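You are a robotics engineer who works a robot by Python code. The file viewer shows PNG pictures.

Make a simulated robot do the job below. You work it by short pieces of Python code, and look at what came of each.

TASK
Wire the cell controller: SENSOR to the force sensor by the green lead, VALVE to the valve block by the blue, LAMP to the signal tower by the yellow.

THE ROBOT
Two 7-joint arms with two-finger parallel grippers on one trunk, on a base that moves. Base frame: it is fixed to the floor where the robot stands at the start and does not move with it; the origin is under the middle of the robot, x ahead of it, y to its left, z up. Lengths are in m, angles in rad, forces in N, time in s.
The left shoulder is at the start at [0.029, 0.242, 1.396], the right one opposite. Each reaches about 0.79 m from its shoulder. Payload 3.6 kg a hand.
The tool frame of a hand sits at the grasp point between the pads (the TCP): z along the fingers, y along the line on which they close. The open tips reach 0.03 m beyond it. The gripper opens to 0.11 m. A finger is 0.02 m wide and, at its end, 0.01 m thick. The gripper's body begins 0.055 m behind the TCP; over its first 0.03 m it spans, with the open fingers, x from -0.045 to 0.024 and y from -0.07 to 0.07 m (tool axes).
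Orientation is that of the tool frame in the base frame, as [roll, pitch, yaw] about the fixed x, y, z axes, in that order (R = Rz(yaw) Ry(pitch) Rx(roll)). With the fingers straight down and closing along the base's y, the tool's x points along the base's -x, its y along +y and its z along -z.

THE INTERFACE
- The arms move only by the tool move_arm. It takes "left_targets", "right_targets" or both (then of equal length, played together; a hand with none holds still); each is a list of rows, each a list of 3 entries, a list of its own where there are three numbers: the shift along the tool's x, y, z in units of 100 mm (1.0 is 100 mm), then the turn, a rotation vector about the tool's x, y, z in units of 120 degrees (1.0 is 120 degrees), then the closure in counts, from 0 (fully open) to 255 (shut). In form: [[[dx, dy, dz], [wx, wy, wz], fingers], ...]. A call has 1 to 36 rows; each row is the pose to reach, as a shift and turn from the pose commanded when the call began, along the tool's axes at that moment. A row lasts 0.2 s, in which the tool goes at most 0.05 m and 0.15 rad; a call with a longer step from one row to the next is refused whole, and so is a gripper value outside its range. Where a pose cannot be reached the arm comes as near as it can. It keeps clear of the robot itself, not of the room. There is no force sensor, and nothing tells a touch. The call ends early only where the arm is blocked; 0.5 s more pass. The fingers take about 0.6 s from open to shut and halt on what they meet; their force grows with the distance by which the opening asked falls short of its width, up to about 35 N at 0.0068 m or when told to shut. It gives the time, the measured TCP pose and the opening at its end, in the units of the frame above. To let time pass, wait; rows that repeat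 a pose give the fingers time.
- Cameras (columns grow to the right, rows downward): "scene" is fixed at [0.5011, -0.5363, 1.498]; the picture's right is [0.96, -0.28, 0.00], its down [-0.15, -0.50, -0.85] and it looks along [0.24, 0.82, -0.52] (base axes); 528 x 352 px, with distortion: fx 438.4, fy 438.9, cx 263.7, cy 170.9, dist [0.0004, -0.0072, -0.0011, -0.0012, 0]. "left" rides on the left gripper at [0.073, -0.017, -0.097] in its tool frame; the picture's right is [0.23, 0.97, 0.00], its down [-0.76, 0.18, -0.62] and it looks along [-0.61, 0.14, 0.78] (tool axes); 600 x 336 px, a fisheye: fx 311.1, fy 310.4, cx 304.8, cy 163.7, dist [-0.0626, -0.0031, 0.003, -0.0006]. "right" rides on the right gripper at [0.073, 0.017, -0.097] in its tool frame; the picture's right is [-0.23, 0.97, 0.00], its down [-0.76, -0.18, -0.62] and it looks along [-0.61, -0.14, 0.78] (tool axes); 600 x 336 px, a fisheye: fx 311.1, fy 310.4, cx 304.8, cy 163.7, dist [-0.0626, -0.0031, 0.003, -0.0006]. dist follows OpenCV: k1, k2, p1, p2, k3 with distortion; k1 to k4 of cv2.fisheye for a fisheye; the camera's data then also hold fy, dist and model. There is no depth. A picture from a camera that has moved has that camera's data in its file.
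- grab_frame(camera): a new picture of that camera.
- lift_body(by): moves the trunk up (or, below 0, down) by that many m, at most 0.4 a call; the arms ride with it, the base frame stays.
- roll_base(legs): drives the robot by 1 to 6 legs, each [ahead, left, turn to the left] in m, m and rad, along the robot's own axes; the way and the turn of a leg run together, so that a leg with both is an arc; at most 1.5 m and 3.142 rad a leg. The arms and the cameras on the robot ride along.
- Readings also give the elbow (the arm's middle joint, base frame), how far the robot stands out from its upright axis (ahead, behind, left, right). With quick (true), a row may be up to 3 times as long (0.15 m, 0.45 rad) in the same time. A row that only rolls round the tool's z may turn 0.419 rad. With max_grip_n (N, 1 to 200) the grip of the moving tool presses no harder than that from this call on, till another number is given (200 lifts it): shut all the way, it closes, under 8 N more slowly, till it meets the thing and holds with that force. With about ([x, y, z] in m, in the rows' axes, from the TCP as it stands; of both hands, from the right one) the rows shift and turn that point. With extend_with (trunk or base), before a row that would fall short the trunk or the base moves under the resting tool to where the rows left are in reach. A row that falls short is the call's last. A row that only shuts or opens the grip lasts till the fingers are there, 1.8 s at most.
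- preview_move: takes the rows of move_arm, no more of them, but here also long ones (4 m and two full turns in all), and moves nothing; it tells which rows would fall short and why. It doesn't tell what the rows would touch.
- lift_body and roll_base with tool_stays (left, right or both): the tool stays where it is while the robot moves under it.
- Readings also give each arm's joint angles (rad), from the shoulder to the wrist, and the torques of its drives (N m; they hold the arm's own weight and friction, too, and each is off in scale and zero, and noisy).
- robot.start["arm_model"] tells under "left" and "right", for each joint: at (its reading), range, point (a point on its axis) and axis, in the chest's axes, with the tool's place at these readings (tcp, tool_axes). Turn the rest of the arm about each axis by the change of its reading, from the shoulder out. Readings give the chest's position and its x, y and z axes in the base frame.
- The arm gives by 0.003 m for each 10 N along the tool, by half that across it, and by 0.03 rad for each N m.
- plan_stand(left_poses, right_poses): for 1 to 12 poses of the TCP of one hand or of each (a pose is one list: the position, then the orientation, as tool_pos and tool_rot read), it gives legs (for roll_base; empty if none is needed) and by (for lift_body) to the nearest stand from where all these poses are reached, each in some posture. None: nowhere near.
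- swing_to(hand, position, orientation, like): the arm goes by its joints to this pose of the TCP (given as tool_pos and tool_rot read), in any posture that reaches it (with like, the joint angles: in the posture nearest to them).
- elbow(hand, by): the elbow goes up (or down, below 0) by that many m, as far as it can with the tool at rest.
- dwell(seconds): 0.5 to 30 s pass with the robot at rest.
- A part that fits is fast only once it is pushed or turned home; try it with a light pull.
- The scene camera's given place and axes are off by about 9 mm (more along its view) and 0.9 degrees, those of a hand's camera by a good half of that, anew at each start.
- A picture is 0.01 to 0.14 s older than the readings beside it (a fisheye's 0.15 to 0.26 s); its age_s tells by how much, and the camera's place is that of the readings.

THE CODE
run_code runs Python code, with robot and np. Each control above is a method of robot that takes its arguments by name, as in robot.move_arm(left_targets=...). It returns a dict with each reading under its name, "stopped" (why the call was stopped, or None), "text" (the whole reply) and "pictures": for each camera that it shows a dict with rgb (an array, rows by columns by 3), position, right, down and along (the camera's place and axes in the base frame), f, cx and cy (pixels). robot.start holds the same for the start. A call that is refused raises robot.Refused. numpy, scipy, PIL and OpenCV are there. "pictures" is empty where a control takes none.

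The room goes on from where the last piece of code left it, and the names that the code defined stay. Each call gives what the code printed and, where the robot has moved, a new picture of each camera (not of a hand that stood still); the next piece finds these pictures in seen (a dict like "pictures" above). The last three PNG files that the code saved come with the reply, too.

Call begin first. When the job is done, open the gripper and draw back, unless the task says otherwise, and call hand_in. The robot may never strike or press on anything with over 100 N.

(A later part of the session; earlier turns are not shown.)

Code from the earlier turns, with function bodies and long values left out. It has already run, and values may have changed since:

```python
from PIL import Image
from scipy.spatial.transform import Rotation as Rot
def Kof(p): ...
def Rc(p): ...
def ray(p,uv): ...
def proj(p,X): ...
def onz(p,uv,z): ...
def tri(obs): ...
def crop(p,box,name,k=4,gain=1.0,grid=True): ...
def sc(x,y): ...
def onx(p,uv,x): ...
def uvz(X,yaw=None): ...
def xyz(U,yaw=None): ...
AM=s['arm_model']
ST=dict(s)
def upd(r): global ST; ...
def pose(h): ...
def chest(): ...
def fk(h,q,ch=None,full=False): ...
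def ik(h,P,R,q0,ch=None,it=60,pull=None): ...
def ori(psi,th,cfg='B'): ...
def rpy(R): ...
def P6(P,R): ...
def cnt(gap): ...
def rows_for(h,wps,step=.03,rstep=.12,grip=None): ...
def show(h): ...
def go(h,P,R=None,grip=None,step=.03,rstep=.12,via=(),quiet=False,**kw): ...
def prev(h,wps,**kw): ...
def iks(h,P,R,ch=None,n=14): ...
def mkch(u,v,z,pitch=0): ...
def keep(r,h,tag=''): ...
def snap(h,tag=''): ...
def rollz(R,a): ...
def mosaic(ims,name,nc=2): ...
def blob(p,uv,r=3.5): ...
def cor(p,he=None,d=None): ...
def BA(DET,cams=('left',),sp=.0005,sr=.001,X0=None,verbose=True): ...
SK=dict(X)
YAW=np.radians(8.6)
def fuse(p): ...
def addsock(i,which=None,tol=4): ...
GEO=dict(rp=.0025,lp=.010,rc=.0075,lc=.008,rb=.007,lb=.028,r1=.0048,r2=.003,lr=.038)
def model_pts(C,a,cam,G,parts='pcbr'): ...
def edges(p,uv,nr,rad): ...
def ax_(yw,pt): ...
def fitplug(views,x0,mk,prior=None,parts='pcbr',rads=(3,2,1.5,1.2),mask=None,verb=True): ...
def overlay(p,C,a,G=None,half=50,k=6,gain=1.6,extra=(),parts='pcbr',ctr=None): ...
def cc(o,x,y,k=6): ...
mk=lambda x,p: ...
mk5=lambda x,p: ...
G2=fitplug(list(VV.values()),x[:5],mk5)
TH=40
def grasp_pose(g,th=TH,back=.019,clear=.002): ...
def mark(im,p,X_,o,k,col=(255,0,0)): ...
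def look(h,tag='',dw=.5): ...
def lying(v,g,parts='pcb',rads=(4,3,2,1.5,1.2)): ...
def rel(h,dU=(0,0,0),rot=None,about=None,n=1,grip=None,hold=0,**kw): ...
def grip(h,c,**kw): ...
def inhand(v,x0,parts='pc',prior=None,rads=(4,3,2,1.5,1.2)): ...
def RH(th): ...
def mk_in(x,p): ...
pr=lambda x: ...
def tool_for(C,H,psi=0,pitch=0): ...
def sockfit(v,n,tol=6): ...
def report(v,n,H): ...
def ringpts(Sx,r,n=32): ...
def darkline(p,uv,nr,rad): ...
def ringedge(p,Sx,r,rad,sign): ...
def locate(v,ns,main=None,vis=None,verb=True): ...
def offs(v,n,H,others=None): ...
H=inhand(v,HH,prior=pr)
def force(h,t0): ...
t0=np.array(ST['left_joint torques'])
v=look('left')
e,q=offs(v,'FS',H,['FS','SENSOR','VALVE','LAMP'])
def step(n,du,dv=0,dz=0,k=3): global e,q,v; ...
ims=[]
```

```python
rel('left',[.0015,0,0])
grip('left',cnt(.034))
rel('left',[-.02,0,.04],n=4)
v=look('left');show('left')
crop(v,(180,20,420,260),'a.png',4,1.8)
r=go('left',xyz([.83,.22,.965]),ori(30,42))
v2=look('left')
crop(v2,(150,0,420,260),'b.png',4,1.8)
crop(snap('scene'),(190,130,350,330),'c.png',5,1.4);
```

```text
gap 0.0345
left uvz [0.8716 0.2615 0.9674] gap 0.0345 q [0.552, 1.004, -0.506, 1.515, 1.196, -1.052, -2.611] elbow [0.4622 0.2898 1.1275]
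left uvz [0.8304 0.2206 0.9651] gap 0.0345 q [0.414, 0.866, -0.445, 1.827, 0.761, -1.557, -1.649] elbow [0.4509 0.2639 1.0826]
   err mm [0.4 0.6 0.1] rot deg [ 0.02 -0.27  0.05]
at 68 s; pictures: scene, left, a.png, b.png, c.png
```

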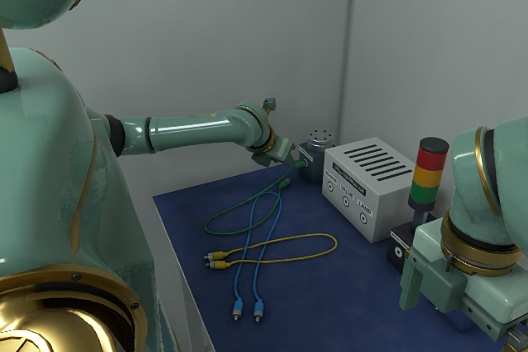

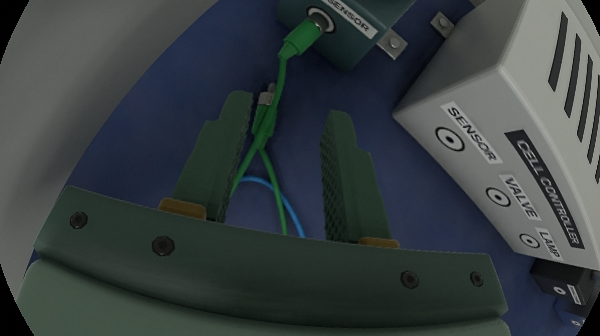

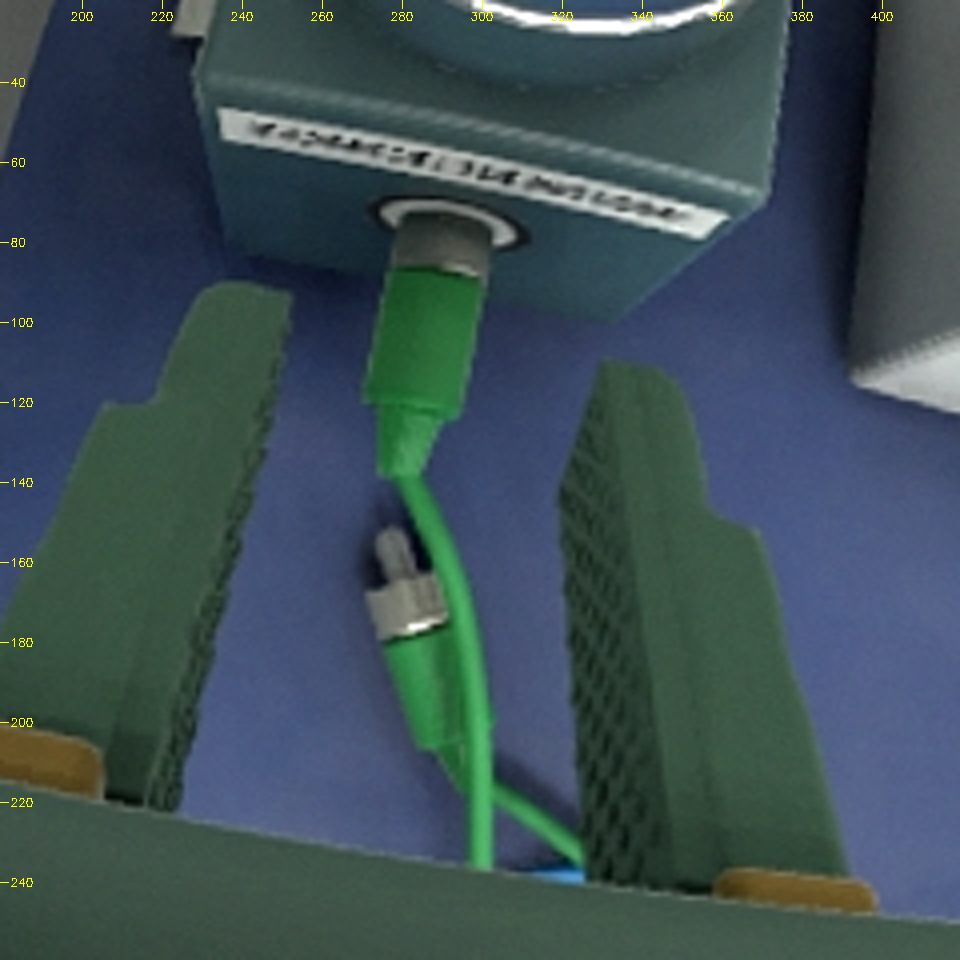

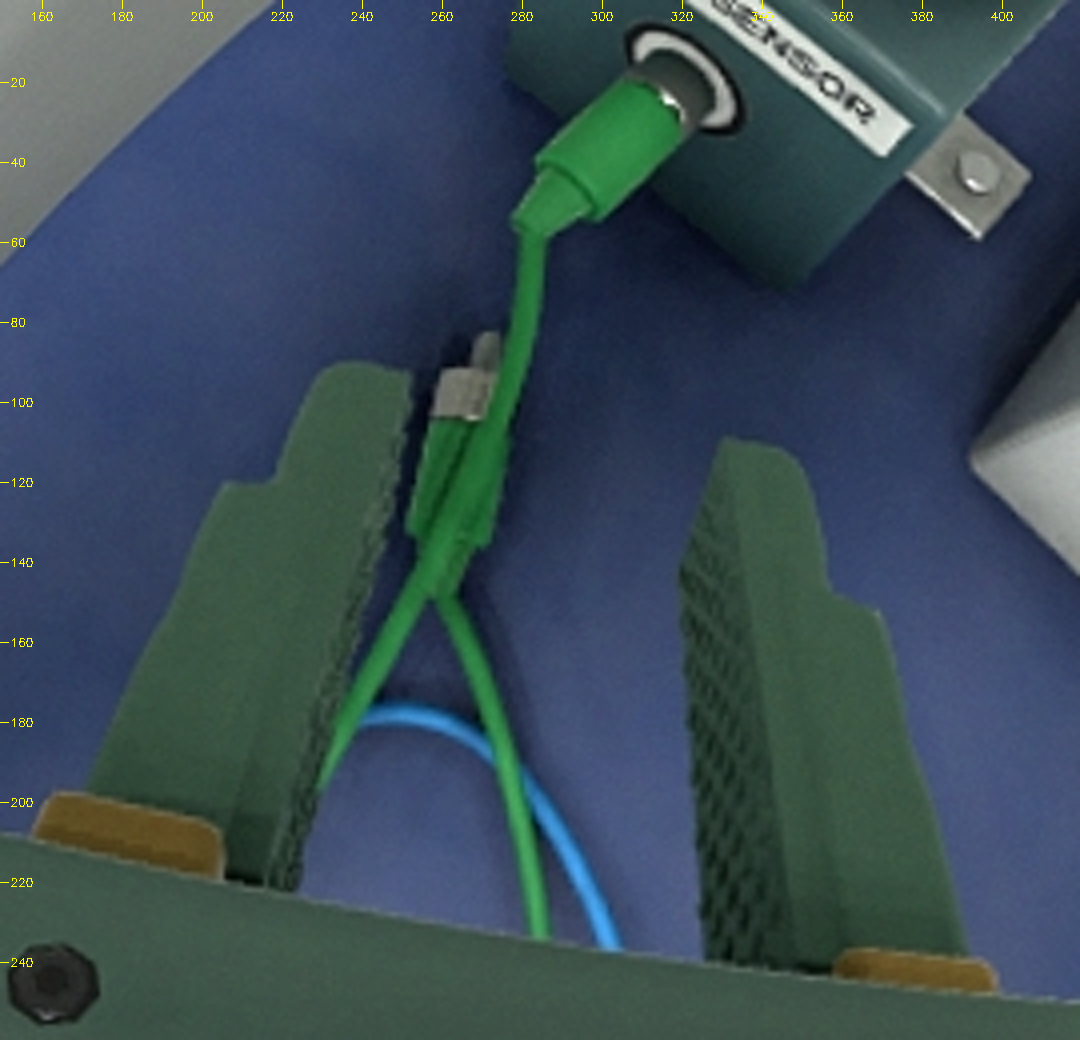

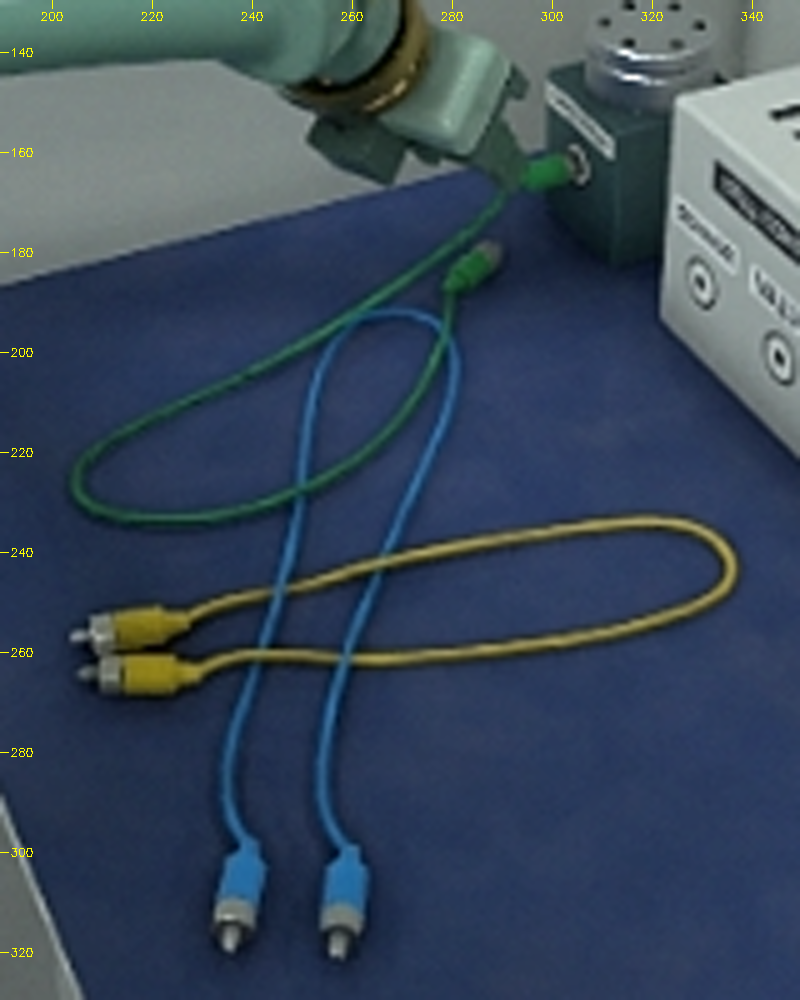

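```python
def poly(pts,n=200):
    pts=np.array(pts,float);d=np.r_[0,np.cumsum(np.linalg.norm(np.diff(pts,axis=0),axis=1))];t=np.linspace(0,d[-1],n)
    return np.c_[[np.interp(t,d,pts[:,i]) for i in range(pts.shape[1])]].T
def match(pa,A,pb,B):
    B=poly(B);db=ray(pb,B);out=[]
    for uv in A:
        d=ray(pa,uv);n=np.cross(d,pb['position']-pa['position']);n/=np.linalg.norm(n)
        j=np.argmin(np.abs(db@n));X_,e_=tri([(pa,uv),(pb,B[j])]);out.append(X_);print(uvz(X_),e_)
    return np.array(out)
A=[cc((180,20),*q_,k=4) for q_ in[(408,480),(445,560),(470,660),(481,760),(481,860)]]
B=[cc((150,0),*q_,k=4) for q_ in[(535,238),(528,320),(500,410),(470,490),(425,575),(375,670),(325,775)]]
CB=match(v,A,v2,B)
g=lying(v2,G2,parts='pc',rads=(2,1.5));g=lying(v,G2,parts='pc',rads=(2,1.5))
Fp=Rot.from_euler('z',G2[3]).as_matrix()
print('cable in plug frame',(CB-G2[:3])@Fp)
mosaic([overlay(v,G2[:3],ax_(G2[3],0)),overlay(v2,G2[:3],ax_(G2[3],0))],'a.png')
```

```text
[0.8854 0.2582 0.8973] [array([ 0., -0.]), array([-0.,  0.])]
[0.8743 0.2505 0.8984] [array([-0.,  0.]), array([ 0., -0.])]
[0.8599 0.2439 0.8985] [array([-0.,  0.]), array([ 0., -0.])]
[0.8444 0.2388 0.8946] [array([-0.,  0.]), array([ 0., -0.])]
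[0.8274 0.2351 0.8899] [array([ 0., -0.]), array([-0.,  0.])]
fit med res px 0.09979973949544362 sd [0.0001 0.0001 0.0161]
plug [0.8708 0.2546 0.8672] 28.5994797773816
fit med res px 0.15514982084101184 sd [0.0001 0.0001 0.015 ]
plug [0.8708 0.2539 0.8672] 28.36489687578091
cable in plug frame [[ 0.0141 -0.0036  0.0301]
 [ 0.0006 -0.0047  0.0312]
 [-0.0152 -0.0032  0.0313]
 [-0.0311  0.0002  0.0274]
 [-0.0477  0.0055  0.0228]]
at 68 s; pictures: a.png
```

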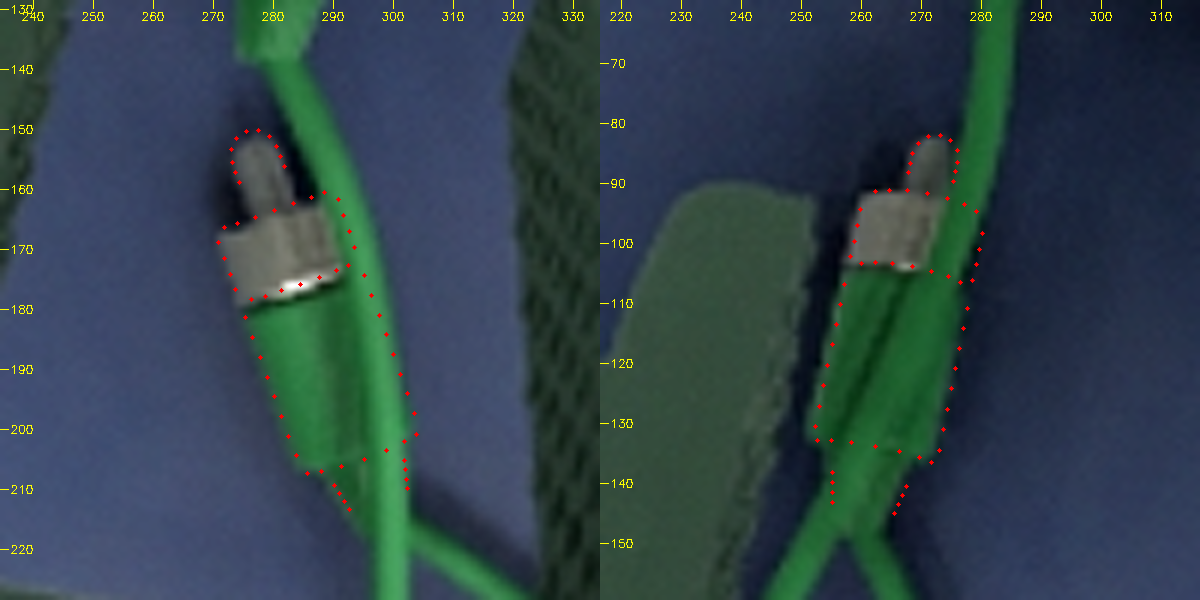

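```python
G2=np.array([*xyz([.8711,.2542,.8672]),YAW+np.radians(29.7),0])
P,R=grasp_pose(G2,back=.0205,clear=.0015);lat=np.array([-np.sin(G2[3]),np.cos(G2[3]),0])
r=go('left',P-lat*.042+[0,0,.019],R,grip=cnt(.025),via=[(P-lat*.042+[0,0,.06],R)],step=.015)
v1=look('left')
r=go('left',P+[0,0,.019],R,step=.006)
v=look('left')
mosaic([crop(v1,(150,0,420,260),None,3,1.8),crop(v,(150,0,420,260),None,3,1.8)],'a.png')
g=lying(v,G2)
```

```text
left uvz [0.8632 0.2007 0.9087] gap 0.0242 q [0.504, 0.724, -0.557, 1.583, 0.651, -1.421, -1.724] elbow [0.4795 0.2328 1.0626]
   err mm [ 0.1 -0.6 -1.2] rot deg [-0.06  0.18 -0.14]
left uvz [0.8402 0.2362 0.9107] gap 0.0247 q [0.429, 0.84, -0.522, 1.635, 0.693, -1.349, -1.745] elbow [0.4573 0.259  1.0803]
   err mm [-2.1 -1.5  0.8] rot deg [-0.13  0.12 -0.22]
fit med res px 0.2969008723697232 sd [0.0001 0.0001 0.0066]
plug [0.8713 0.255  0.8672] 29.396460724167444
at 73 s; pictures: scene, left, a.png
```

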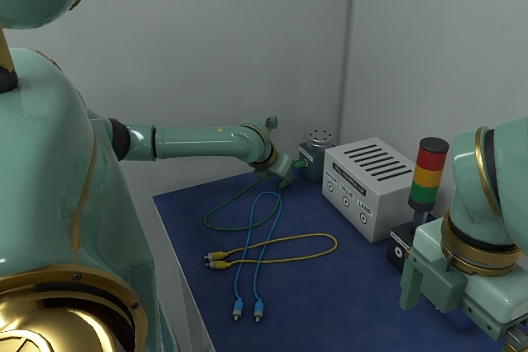

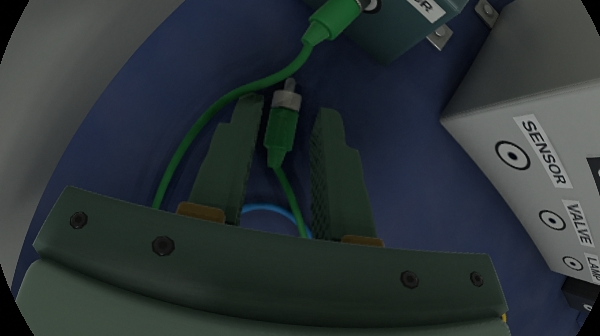

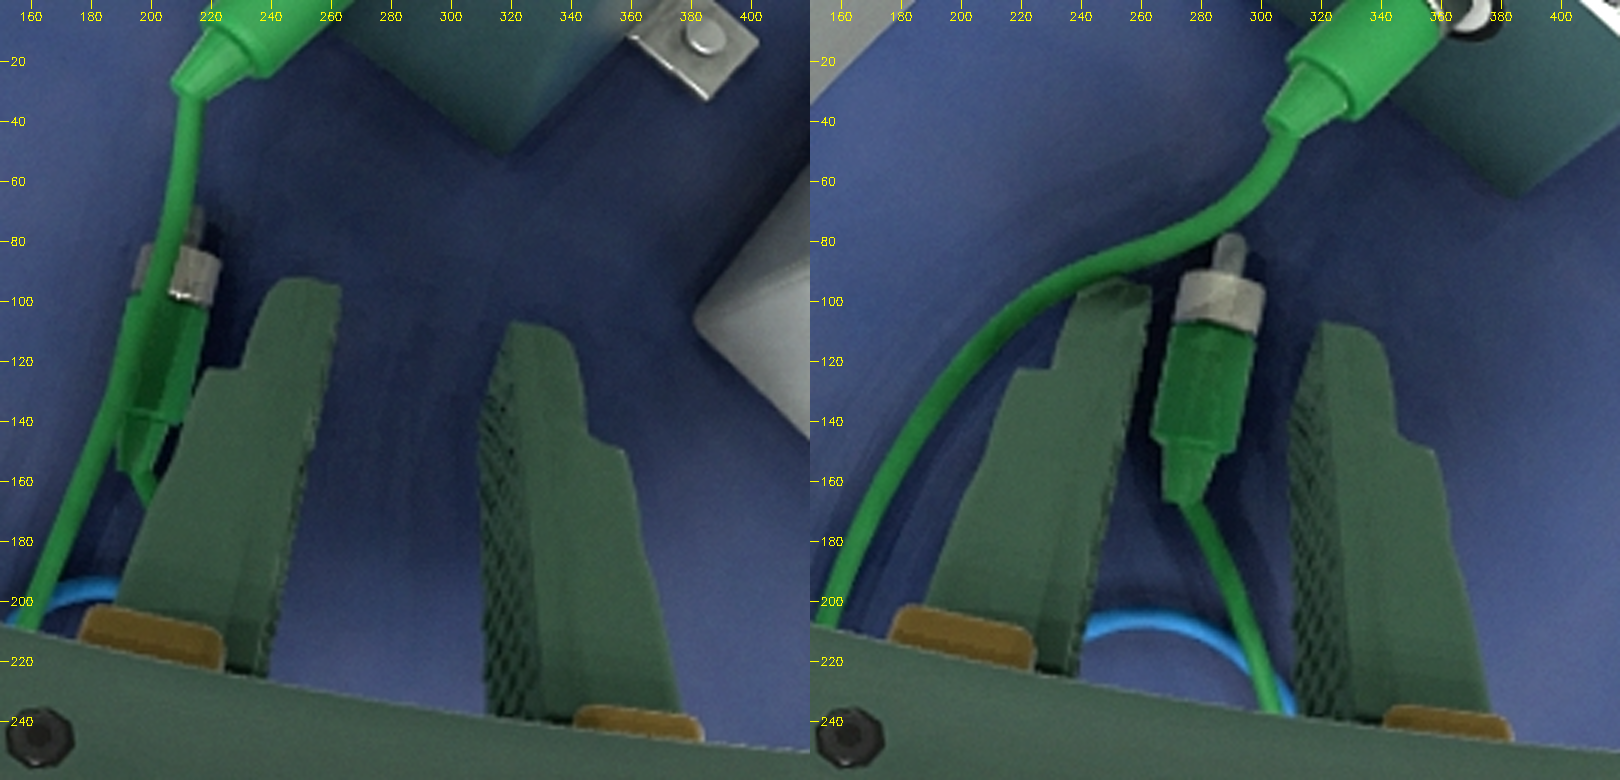

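```python
_gp=grasp_pose
def grasp_pose(g,th=TH,back=.0205,clear=.0015):
    P,R=_gp(g,th,back,clear);return P+.0011*np.array([-np.sin(g[3]),np.cos(g[3]),0]),R
P,R=grasp_pose(g)
p=pose('left')[0]
r=go('left',P+[0,0,.003],R,via=[(np.r_[P[:2],p[2]],R)],step=.006)
v=look('left');g=lying(v,g);P,R=grasp_pose(g);d=uvz(P-pose('left')[0]);print('to go',d*1000)
im1=overlay(v,g[:3],ax_(g[3],0),half=60,k=5)
rel('left',d)
grip('left',255)
v0=look('left');show('left')
Pt,Rt=v0['tool'];F=Rt@RH(TH);x0=np.r_[F.T@(g[:3]-Pt),0,0];print(x0,F.T@[0,0,1])
H0=inhand(v0,x0,prior=pr);print(H0)
mosaic([im1,overlay(v0,*mk_in(H0,v0),half=60,k=5)],'a.png')
```

```text
left uvz [0.843  0.2384 0.8952] gap 0.0247 q [0.431, 0.822, -0.538, 1.583, 0.658, -1.295, -1.761] elbow [0.4592 0.2548 1.0734]
   err mm [ 1.1 -1.3  1.3] rot deg [-0.06  0.18  0.16]
fit med res px 0.310849045433801 sd [0.0001 0.0001 0.0046]
plug [0.8716 0.2545 0.8672] 30.43539998471647
to go [-0.4673  0.3066 -4.363 ]
gap 0.0134
left uvz [0.842  0.2398 0.8906] gap 0.0134 q [0.422, 0.822, -0.541, 1.576, 0.644, -1.269, -1.761] elbow [0.4562 0.2552 1.0719]
[ 0.033  -0.0016 -0.0235  0.      0.    ] [ 0.0028 -0.0067  1.    ]
fit med res px 0.17385749533645323 sd [0.0002 0.0001 0.0006 0.0098 0.0175]
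[ 0.0341 -0.0009 -0.0235  0.0101  0.0054]
at 76 s; pictures: scene, left, a.png
```

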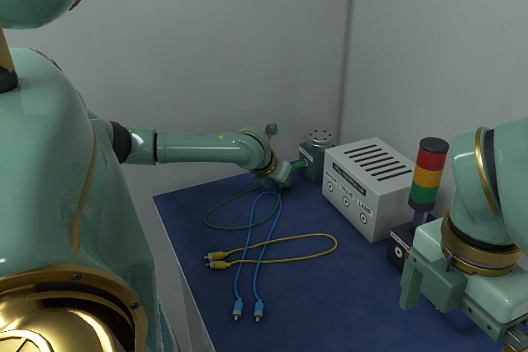

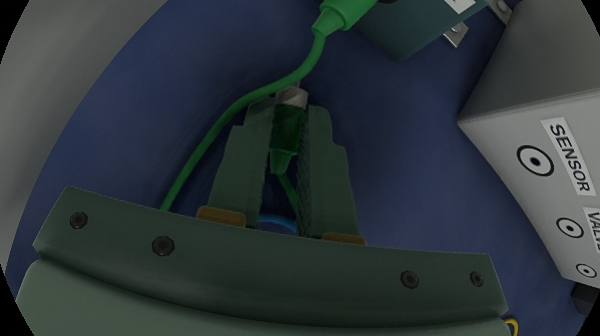

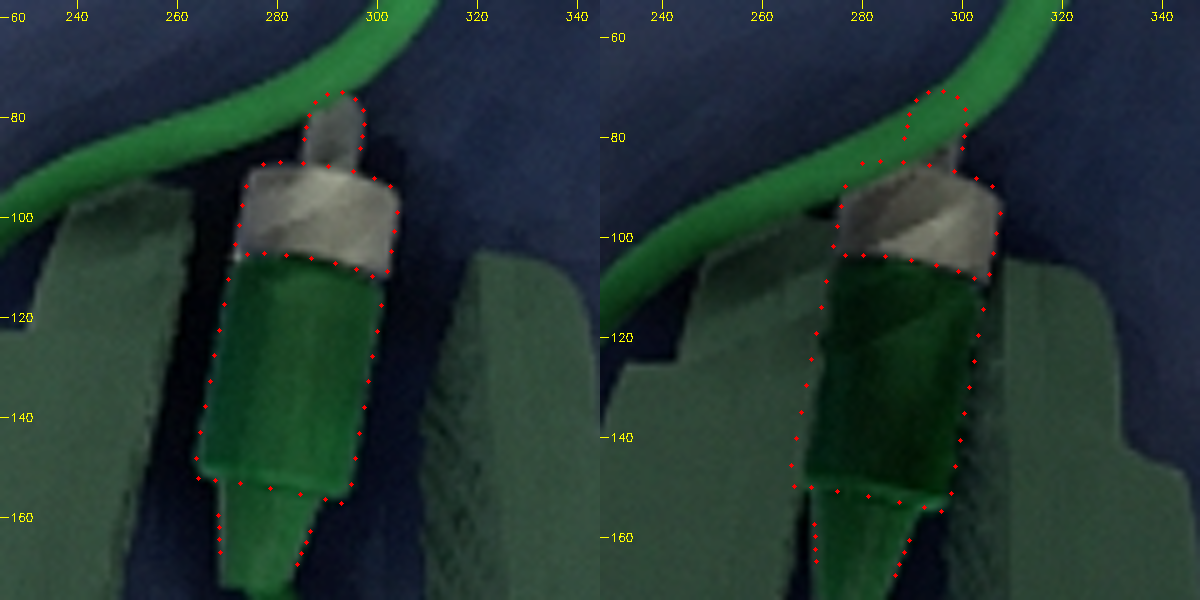

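```python
p,R=pose('left')
r=go('left',p+xyz([0,-.055,.012]),R,via=[(p+[0,0,.008],R)],step=.01)
HH=H0.copy();HH[3]=.003;HH[4]=0
P,R=tool_for(SK['SENSOR']-xyz([.030,0,0]),HH)
r=go('left',P,R,step=.012,rstep=.07)
v=look('left');H=inhand(v,HH,prior=pr);print(H)
def fixH(H):
    H=H.copy();tip=H[:3]+ax_(H[3],H[4])*.007;H[3]=H[3]*.5;H[:3]=tip-ax_(H[3],H[4])*.007;return H
H=fixH(H)
e,q=offs(v,'SENSOR',H)
def align(n,dist=-.004,h='left',k=3):
    global e,q,v
    C,a,_=mk_in(H,v);au=uvz(mk_in(H,q)[1])
    rel(h,np.array([dist,0,0])-e,rot=np.cross(au,[1,0,0]),about=C+a*GEO['lp'],n=k)
    v=look(h);e,q=offs(v,n,H)
align('SENSOR',-.006)
Image.fromarray(overlay(q,*mk_in(H,q),half=60,k=8,extra=[SK['SENSOR']],ctr=(295,80))).save('a.png')
```

```text
left uvz [0.8416 0.1842 0.902 ] gap 0.0134 q [0.421, 0.724, -0.536, 1.681, 0.613, -1.457, -1.662] elbow [0.4627 0.2325 1.0539]
   err mm [-0.4 -0.6 -0.6] rot deg [-0.03 -0.03 -0.05]
left uvz [0.863  0.1437 0.9289] gap 0.0134 q [0.539, 0.852, -0.66, 1.698, 0.873, -1.155, -2.213] elbow [0.4734 0.2633 1.0879]
   err mm [1.7 3.7 0.4] rot deg [-0.06  0.23  0.2 ]
fit med res px 0.17385998385000398 sd [0.0002 0.0001 0.0006 0.0092 0.0149]
[ 0.0339 -0.0009 -0.0235  0.0084 -0.0137]
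locate ['SENSOR', 'VALVE', 'LAMP'] d mm [-0.34  0.01  1.01] deg [ 0.02 -0.09 -0.05] sd [0.27 0.14 0.16] res 0.1
tip - socket mm [-19.45   3.84   1.29] axis [ 0.9999  0.0056 -0.0151]
locate ['SENSOR', 'VALVE', 'LAMP'] d mm [0.1  0.17 0.32] deg [-0.02 -0.17 -0.02] sd [0.34 0.13 0.17] res 0.1
tip - socket mm [-6.62 -2.02 -0.42] axis [ 1.      0.0054 -0.0033]
at 82 s; pictures: scene, left, a.png
```

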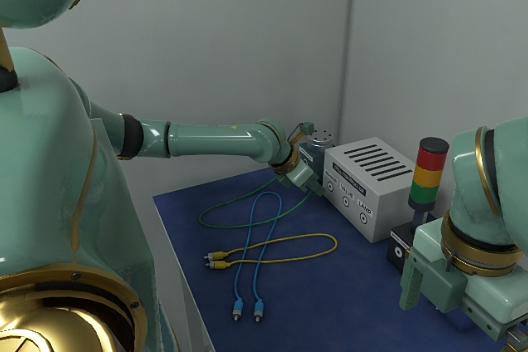

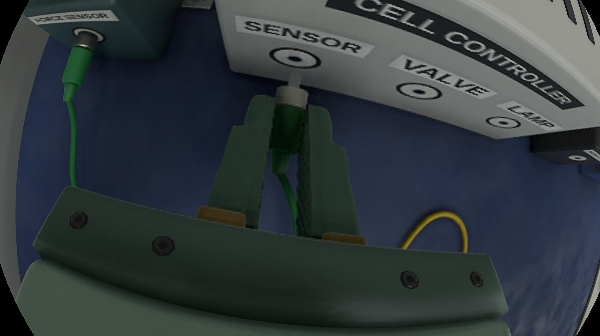

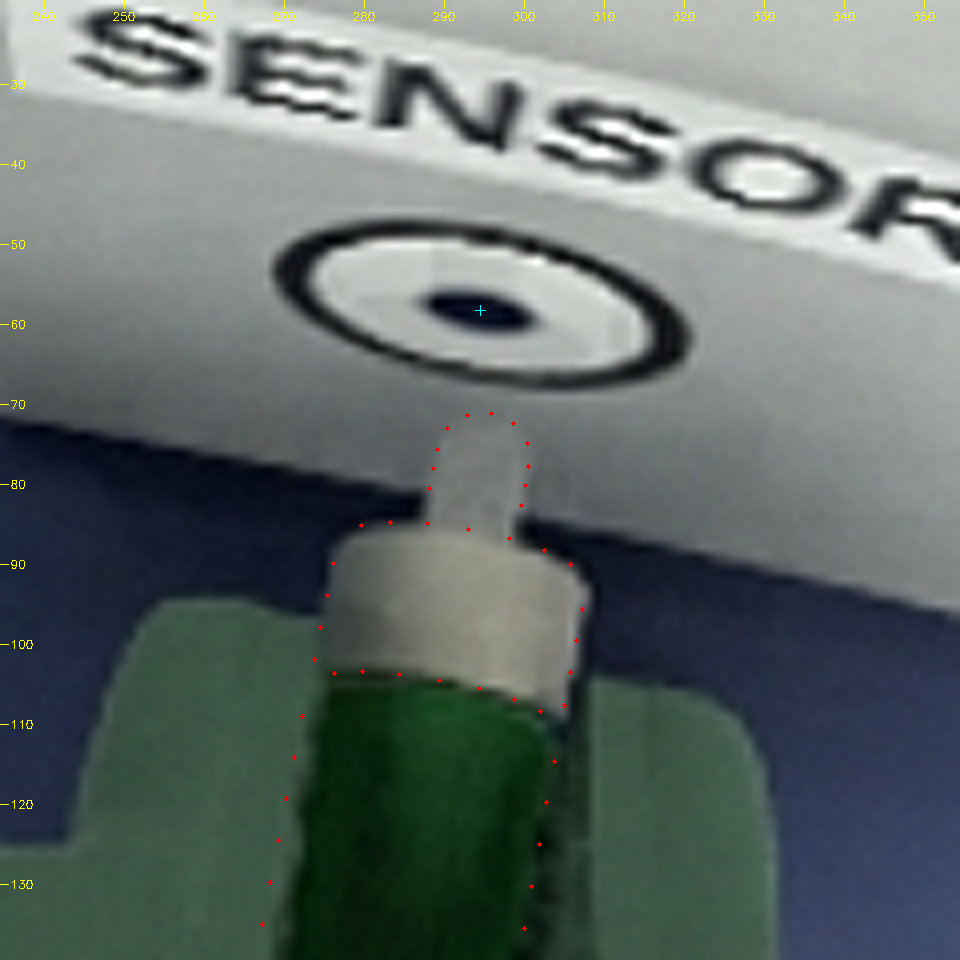

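```python
def trim(n,h='left',dist=-.003,tol=.0006,gain=.8):
    global e,q,v,t0
    for i in range(5):
        if i>0 and np.abs(e[1:]).max()<tol:break
        rel(h,[(dist-e[0])*.7,-e[1]*gain,-e[2]*gain],n=2)
        v=look(h);e,q=offs(v,n,H)
    t0=np.array(ST[h+'_joint torques'])
    return np.abs(e[1:]).max()<tol*1.5
ims=[]
ok=trim('SENSOR');print(ok)
ims.append(overlay(q,*mk_in(H,q),half=40,k=7,extra=[SK['SENSOR']],ctr=(295,100)))
if ok: step('SENSOR',.004-e[0],-e[1]*.7,-e[2]*.7,k=5)
mosaic(ims,'a.png')
```

```text
locate ['SENSOR', 'VALVE', 'LAMP'] d mm [-0.04  0.78 -0.83] deg [ 0.   -0.08  0.03] sd [0.24 0.13 0.14] res 0.1
tip - socket mm [-4.63 -0.41 -1.18] axis [ 1.      0.0055 -0.0046]
locate ['SENSOR', 'VALVE', 'LAMP'] d mm [0.27 0.29 0.88] deg [ 0.01 -0.1  -0.01] sd [0.28 0.13 0.14] res 0.1
tip - socket mm [-2.91  0.1  -0.23] axis [ 1.      0.0057 -0.0036]
True
locate ['VALVE', 'LAMP'] d mm [-0.35  0.27  0.69] deg [ 0.   -0.05 -0.01] sd [0.2  0.13 0.13] res 0.1
tip - socket mm [ 2.99 -0.03 -0.51] axis [ 1.     -0.0023 -0.0091]
force (array([ 7.5, -1.3,  1.1]), array([ 3.26, -1.14,  1.51,  0.7 , -0.38,  0.46,  0.  ])) gap 0.0134
at 87 s; pictures: scene, left, a.png
```

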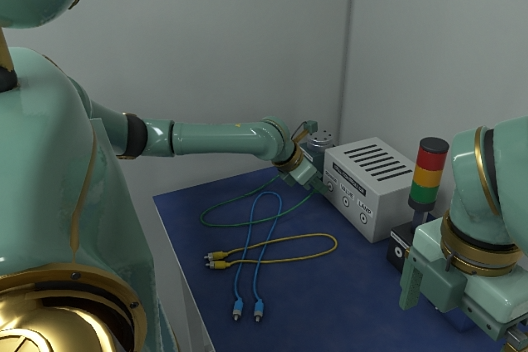

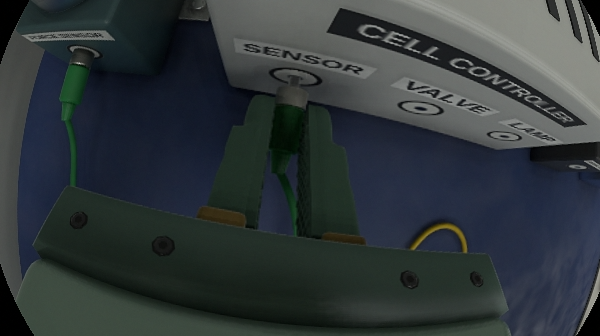

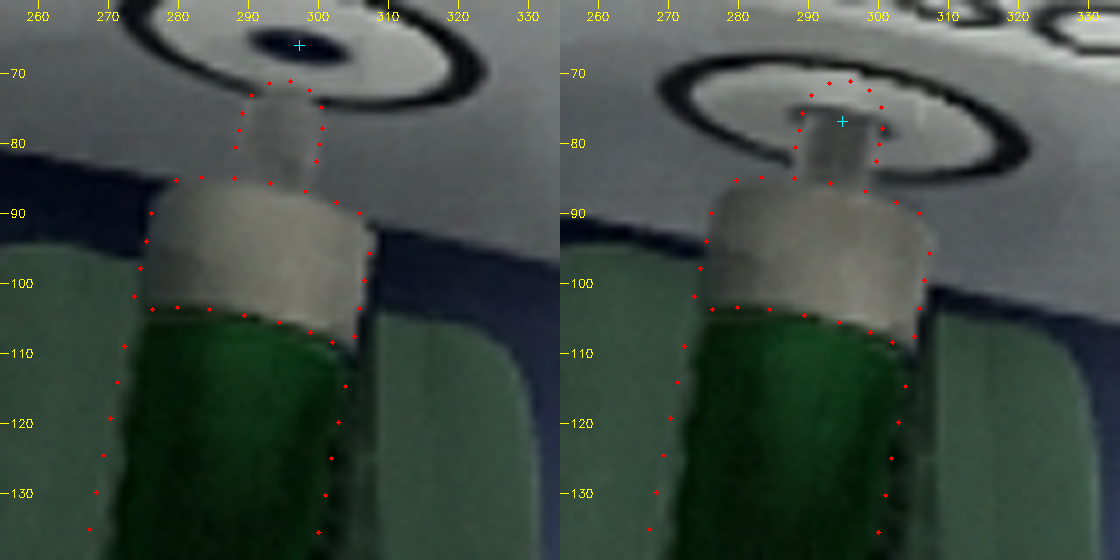

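```python
ims=[]
step('SENSOR',.006,k=4);step('SENSOR',.004);step('SENSOR',.002)
mosaic(ims,'a.png',3)
```

```text
locate ['SENSOR', 'VALVE', 'LAMP'] d mm [0.91 0.42 0.01] deg [ 0.   -0.05 -0.03] sd [0.22 0.14 0.13] res 0.11
tip - socket mm [ 5.68 -0.01 -0.57] axis [ 0.9999 -0.0017 -0.0128]
force (array([15.9, -1.2, -0.5]), array([ 5.33, -1.81,  2.46,  0.37, -1.04,  0.83,  0.  ])) gap 0.0134
locate ['FS', 'VALVE', 'LAMP'] d mm [ 0.43  0.41 -0.32] deg [-0.   -0.05 -0.02] sd [0.21 0.15 0.13] res 0.11
tip - socket mm [10.04 -0.03 -0.59] axis [ 0.9999 -0.0032 -0.0149]
force (array([15.8, -0.5,  1.1]), array([ 6.14, -1.28,  3.12,  0.52, -1.22,  0.82, -0.01])) gap 0.0134
locate ['VALVE', 'LAMP'] d mm [ 0.42  0.44 -0.31] deg [-0.02 -0.07  0.05] sd [0.25 0.15 0.14] res 0.11
tip - socket mm [10.06  0.   -0.57] axis [ 0.9999 -0.0028 -0.0147]
force (array([21.3, -0.9, -0.7]), array([ 7.19, -2.02,  3.33,  0.29, -1.46,  1.06, -0.02])) gap 0.0134
at 91 s; pictures: scene, left, a.png
```

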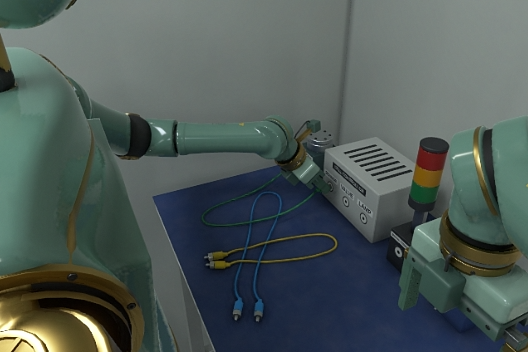

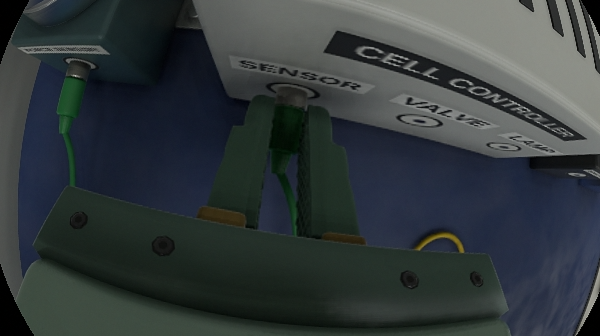

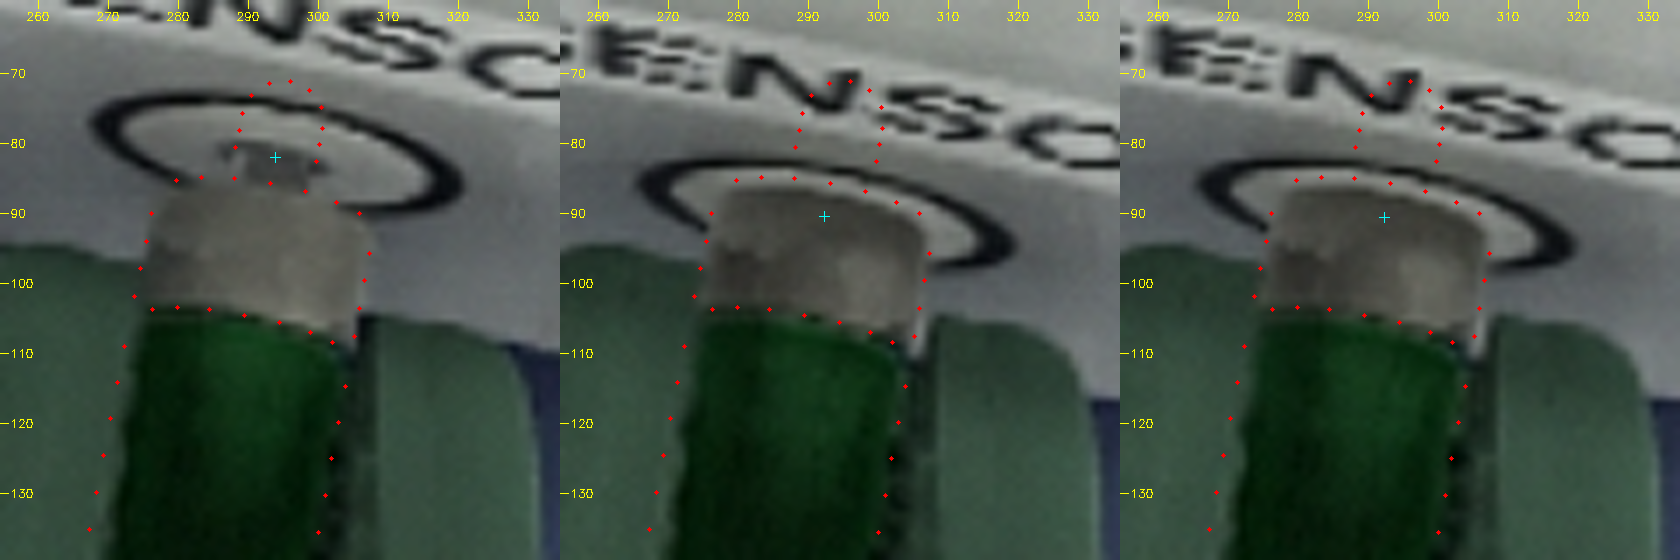

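```python
ims=[]
step('SENSOR',-.006);step('SENSOR',-.002)
rel('left',[.0015,0,0])
grip('left',cnt(.034))
rel('left',[-.02,0,.05],n=4)
v=look('left');crop(v,(150,20,450,260),'a.png',3,1.8)
r=go('left',xyz([.72,.02,1.04]),ori(0,40))
v2=look('left')
crop(v2,(0,0,600,336),'b.png',2,1.6)
crop(snap('scene'),(190,130,350,330),'c.png',5,1.4);
```

```text
locate ['VALVE', 'LAMP'] d mm [ 0.25  0.4  -0.18] deg [ 0.   -0.05 -0.02] sd [0.2  0.14 0.13] res 0.12
tip - socket mm [10.09 -0.   -0.49] axis [ 1.     -0.0002 -0.005 ]
force (array([ 9.4, -2.7, -1.9]), array([ 2.4 , -2.35,  0.49,  0.46,  0.04,  0.43, -0.03])) gap 0.0134
locate ['SENSOR', 'VALVE', 'LAMP'] d mm [ 0.56  0.23 -0.  ] deg [-0.02 -0.08  0.05] sd [0.26 0.15 0.14] res 0.14
tip - socket mm [10.06  0.02 -0.44] axis [ 1.     -0.0017  0.0002]
force (array([ 0.4, -1.5, -0.6]), array([-0.11, -1.  , -0.45,  0.34,  0.39, -0.06, -0.01])) gap 0.0134
gap 0.0343
left uvz [0.719  0.0201 1.0395] gap 0.0343 q [0.51, 0.864, -0.707, 2.482, 1.061, -2.004, -1.461] elbow [0.472  0.2635 1.0832]
   err mm [-1.   0.1 -0.5] rot deg [ 0.4  -0.45 -0.18]
at 98 s; pictures: scene, left, a.png, b.png, c.png
```

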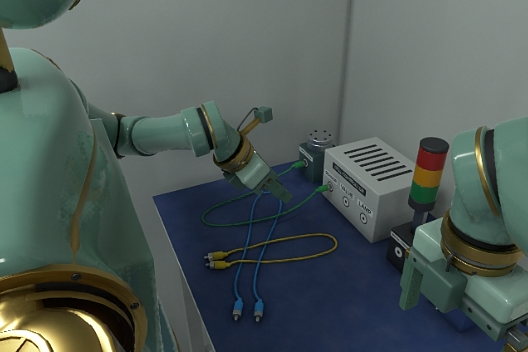

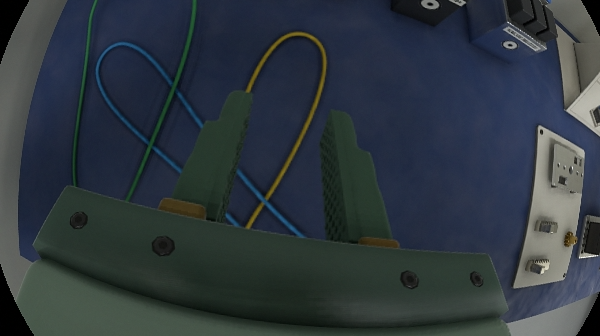

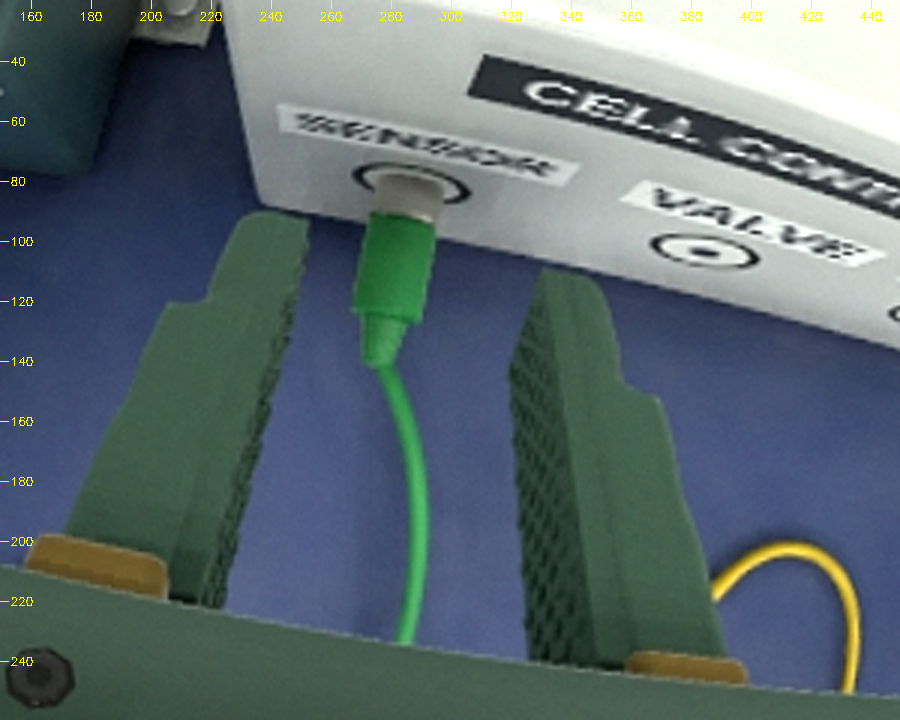

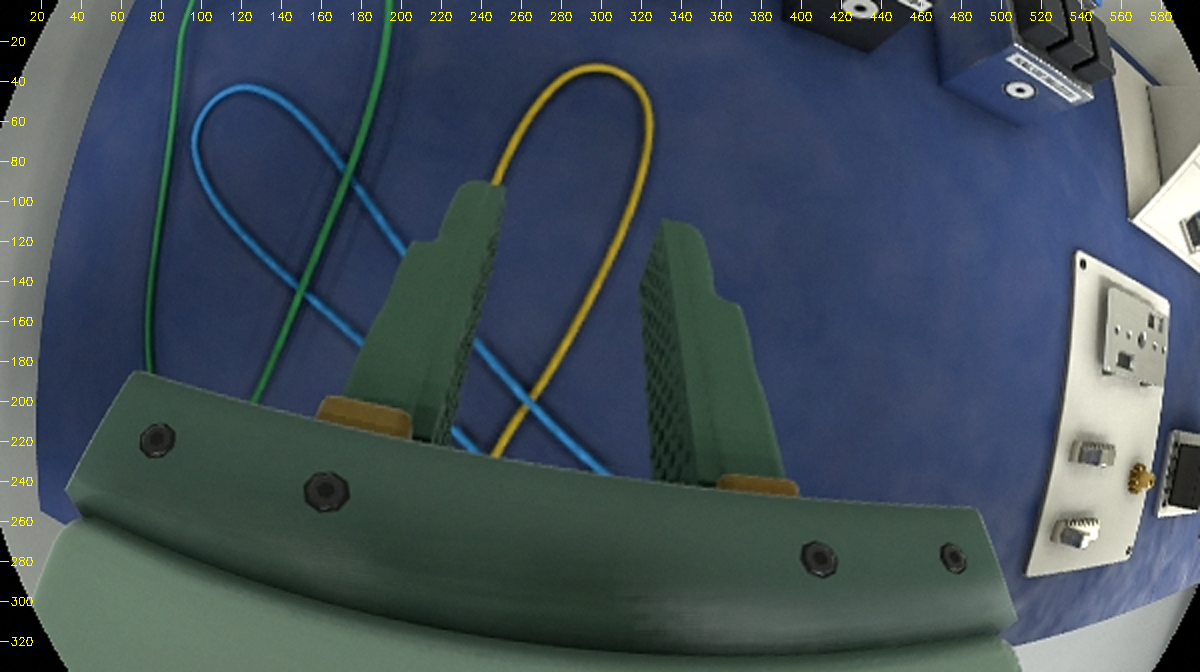

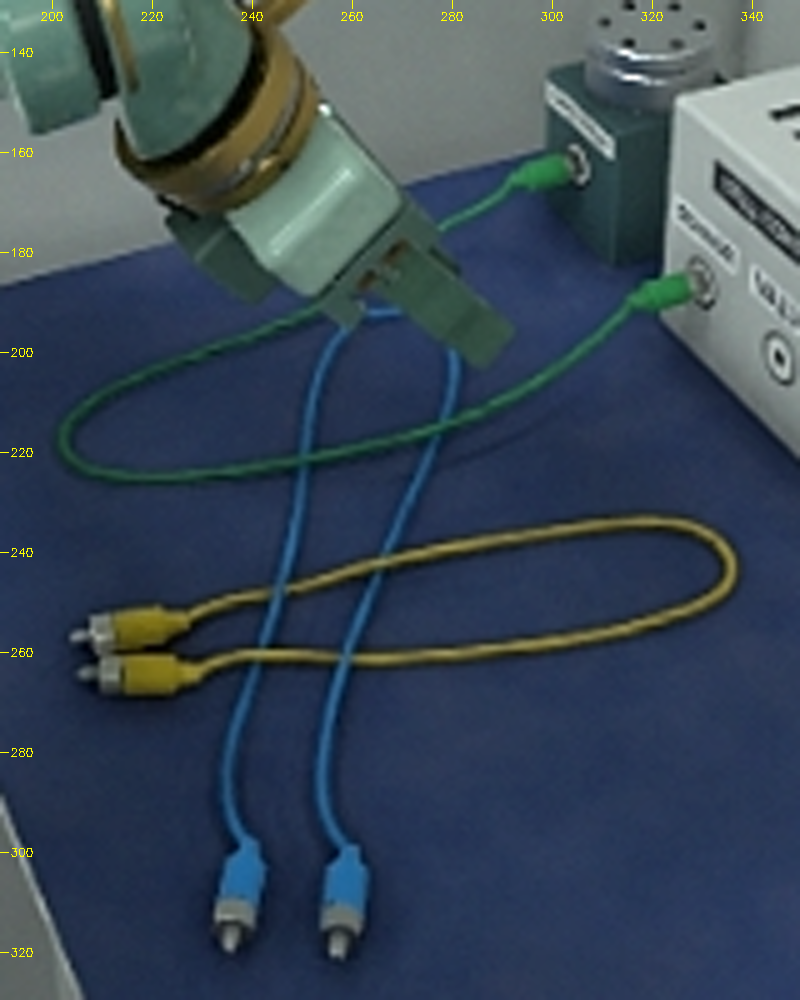

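```python
def track(h,q,path,ch=None):
    rg=np.array(AM[h]['range']);mm=9;mid=rg.mean(1);hw=(rg[:,1]-rg[:,0])/2
    for P,R in path:
        for k in range(2):
            p,r_,pts,ax=fk(h,q,ch,True);J=np.r_[np.cross(ax,p-pts).T,ax.T];n=np.linalg.svd(J)[2][-1]
            gr=((q-mid)/hw)**5/hw;q=q-n*np.clip(n@gr*.6,-.06,.06)
        q,e_=ik(h,P,R,q,ch,30)
        if e_>1e-3:return None,-1
        mm=min(mm,np.min(np.minimum(q-rg[:,0],rg[:,1]-q)))
    return q,mm
def mkpath(U0,ps0,U1,ps1,th=40,n=16,lift=.05):
    return [(xyz(np.array(U0)+(np.array(U1)-U0)*t+[0,0,lift*np.sin(np.pi*t)]),ori(ps0+(ps1-ps0)*t,th)) for t in np.linspace(0,1,n)]
def explore(h,path,ch=None,n=16):
    seen_=[]
    for q in iks(h,*path[0],ch,n):
        q,m=track(h,q,[path[0]]*6,ch)
        if q is None or any(np.abs(q-x).max()<.5 for x in seen_):continue
        seen_.append(q);q1,m=track(h,q,path,ch)
        print('  ',q.round(2),'elb',uvz(fk(h,q,ch,True)[2][3]).round(2),'->',None if q1 is None else q1.round(2),round(m,2))
    return seen_
for nm,path in[('b2',mkpath([.64,-.07,.89],-112,[.89,.07,.93],0)),('b1',mkpath([.60,-.05,.89],-112,[.89,-.245,.93],0)),('y ccw',mkpath([.64,.06,.89],-180,[.89,0,.93],0)),('y cw',mkpath([.64,.06,.89],180,[.89,0,.93],0))]:
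    print(nm);explore('left',path)
```

```text
b2
   [ 1.27  0.87 -1.91  1.88  2.1  -0.83  2.04] elb [0.56 0.26 1.18] -> None -1
   [ 0.46  0.75 -0.83  1.88  1.89 -1.57  2.35] elb [0.47 0.23 1.06] -> None -1
   [ 0.17  0.35 -0.29  1.88  1.9  -2.24  2.54] elb [0.42 0.14 0.98] -> None -1
   [ 0.62  0.83 -1.06  1.88 -2.01  1.38 -1.63] elb [0.49 0.25 1.09] -> [ 1.29  0.84 -1.72  1.64 -2.83  0.97  1.  ] 0.03
b1
   [ 0.43  0.91 -0.92  2.01 -2.07  1.4  -1.64] elb [0.45 0.27 1.08] -> [ 1.46 -0.07 -2.02  1.18 -2.72  1.22  1.34] 0.03
   [ 0.02  0.38 -0.21  2.01  1.93 -2.29  2.55] elb [0.37 0.15 0.98] -> None -1
   [ 0.37  0.88 -0.83  2.01  1.87 -1.47  2.31] elb [0.44 0.26 1.07] -> None -1
y ccw
   [ 0.89  0.76 -1.25  1.57  2.4  -2.37  1.67] elb [0.54 0.23 1.11] -> None -1
   [ 1.43  0.73 -2.06  1.57 -1.75  1.73 -2.95] elb [0.6  0.23 1.21] -> [ 1.57  0.6  -2.12  1.64 -2.83  0.96  1.39] 0.03
   [ 0.84  0.75 -1.17  1.57 -2.61  2.45  2.97] elb [0.54 0.23 1.1 ] -> None -1
   [ 1.46  0.72 -2.09  1.57  2.46 -1.7   1.23] elb [0.6  0.23 1.21] -> None -1
y cw
   [ 1.38  0.75 -1.97  1.57 -1.83  1.79 -2.97] elb [0.59 0.23 1.2 ] -> None -1
at 98 s; pictures: none, as the robot has not moved
```

```python
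def nullscan(h,P,R,q,ch=None,n=14):
    out=[]
    for sg in(1,-1):
        qq,_=ik(h,P,R,q,ch);npv=None
        for i in range(n):
            p,r_,pts,ax=fk(h,qq,ch,True);J=np.r_[np.cross(ax,p-pts).T,ax.T];nn=np.linalg.svd(J)[2][-1]
            nn=nn*(np.sign(nn@npv) if npv is not None else sg*np.sign(nn[2]));npv=nn
            q2,e_=ik(h,P,R,qq+nn*.15,ch)
            if e_>1e-3 or np.abs(q2-qq).max()<.03:break
            qq=q2
            if i%2:print(qq.round(2),uvz(fk(h,qq,ch,True)[2][3]).round(2))
nullscan('left',xyz([.89,.07,.93]),ori(0,40),[1.29,.84,-1.72,1.64,-2.83,.97,1.])
print();nullscan('left',xyz([.89,-.245,.93]),ori(0,40),[1.46,-.07,-2.02,1.18,-2.72,1.22,1.34])
print('std');nullscan('left',xyz([.89,-.245,.93]),ori(0,40),[.6,.3,-.7,1.4,.3,-1.2,-2.2])
for ps in(-30,-45,-60,-75):
    q_,e_=ik('left',xyz([.75,-.12,.89]),ori(ps,40),[.4,.6,-.6,1.9,.8,-1.2,-2.4]);print(ps,q_.round(2),e_)
```

```text
[ 1.44  0.81 -1.92  1.64 -2.81  0.9   1.15] [0.59 0.25 1.22]
[ 1.57  0.77 -2.12  1.64 -2.79  0.83  1.31] [0.6  0.24 1.24]
[ 1.69  0.7  -2.31  1.64 -2.8   0.75  1.49] [0.61 0.22 1.26]
[ 1.78  0.62 -2.48  1.64 -2.82  0.68  1.69] [0.63 0.21 1.29]

[ 1.39 -0.04 -1.89  1.18 -2.83  1.29  1.24] [0.66 0.   1.19]
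[ 1.56 -0.12 -2.18  1.19 -2.57  1.11  1.48] [ 0.67 -0.02  1.23]
[ 1.65 -0.2  -2.34  1.19 -2.43  1.    1.6 ] [ 0.67 -0.04  1.25]
[ 1.72 -0.28 -2.5   1.19 -2.28  0.87  1.73] [ 0.66 -0.06  1.27]
std
[ 0.62 -0.32 -0.58  1.18  0.06 -1.47 -2.05] [ 0.54 -0.07  1.04]
[ 0.79 -0.14 -0.92  1.18  0.38 -1.54 -1.76] [ 0.58 -0.03  1.05]
[ 0.89 -0.08 -1.1   1.18  0.53 -1.54 -1.63] [ 0.6  -0.01  1.07]
[ 1.01 -0.03 -1.29  1.18  0.67 -1.51 -1.5 ] [0.62 0.   1.1 ]
[ 1.13 -0.01 -1.49  1.18  0.8  -1.46 -1.38] [0.64 0.01 1.12]
[ 1.26 -0.01 -1.69  1.18  0.92 -1.39 -1.27] [0.65 0.01 1.15]
[ 1.39 -0.04 -1.89  1.18  1.03 -1.29 -1.18] [0.66 0.   1.19]
[ 1.51 -0.09 -2.1   1.18  1.13 -1.17 -1.09] [ 0.67 -0.01  1.22]
-30 [ 0.32  0.45 -0.8   1.97  0.62 -1.34 -2.38] 6.14843596420944e-06
-45 [ 0.41  0.55 -0.85  1.93  0.86 -1.2  -2.69] 1.067058481116783e-05
-60 [ 0.64  0.67 -1.08  1.86  1.13 -1.   -2.97] 5.9721967646370013e-05
-75 [ 1.65  0.5  -2.42  1.75  1.23 -0.05 -2.97] 9.798311928143555e-05
at 98 s; pictures: none, as the robot has not moved
```

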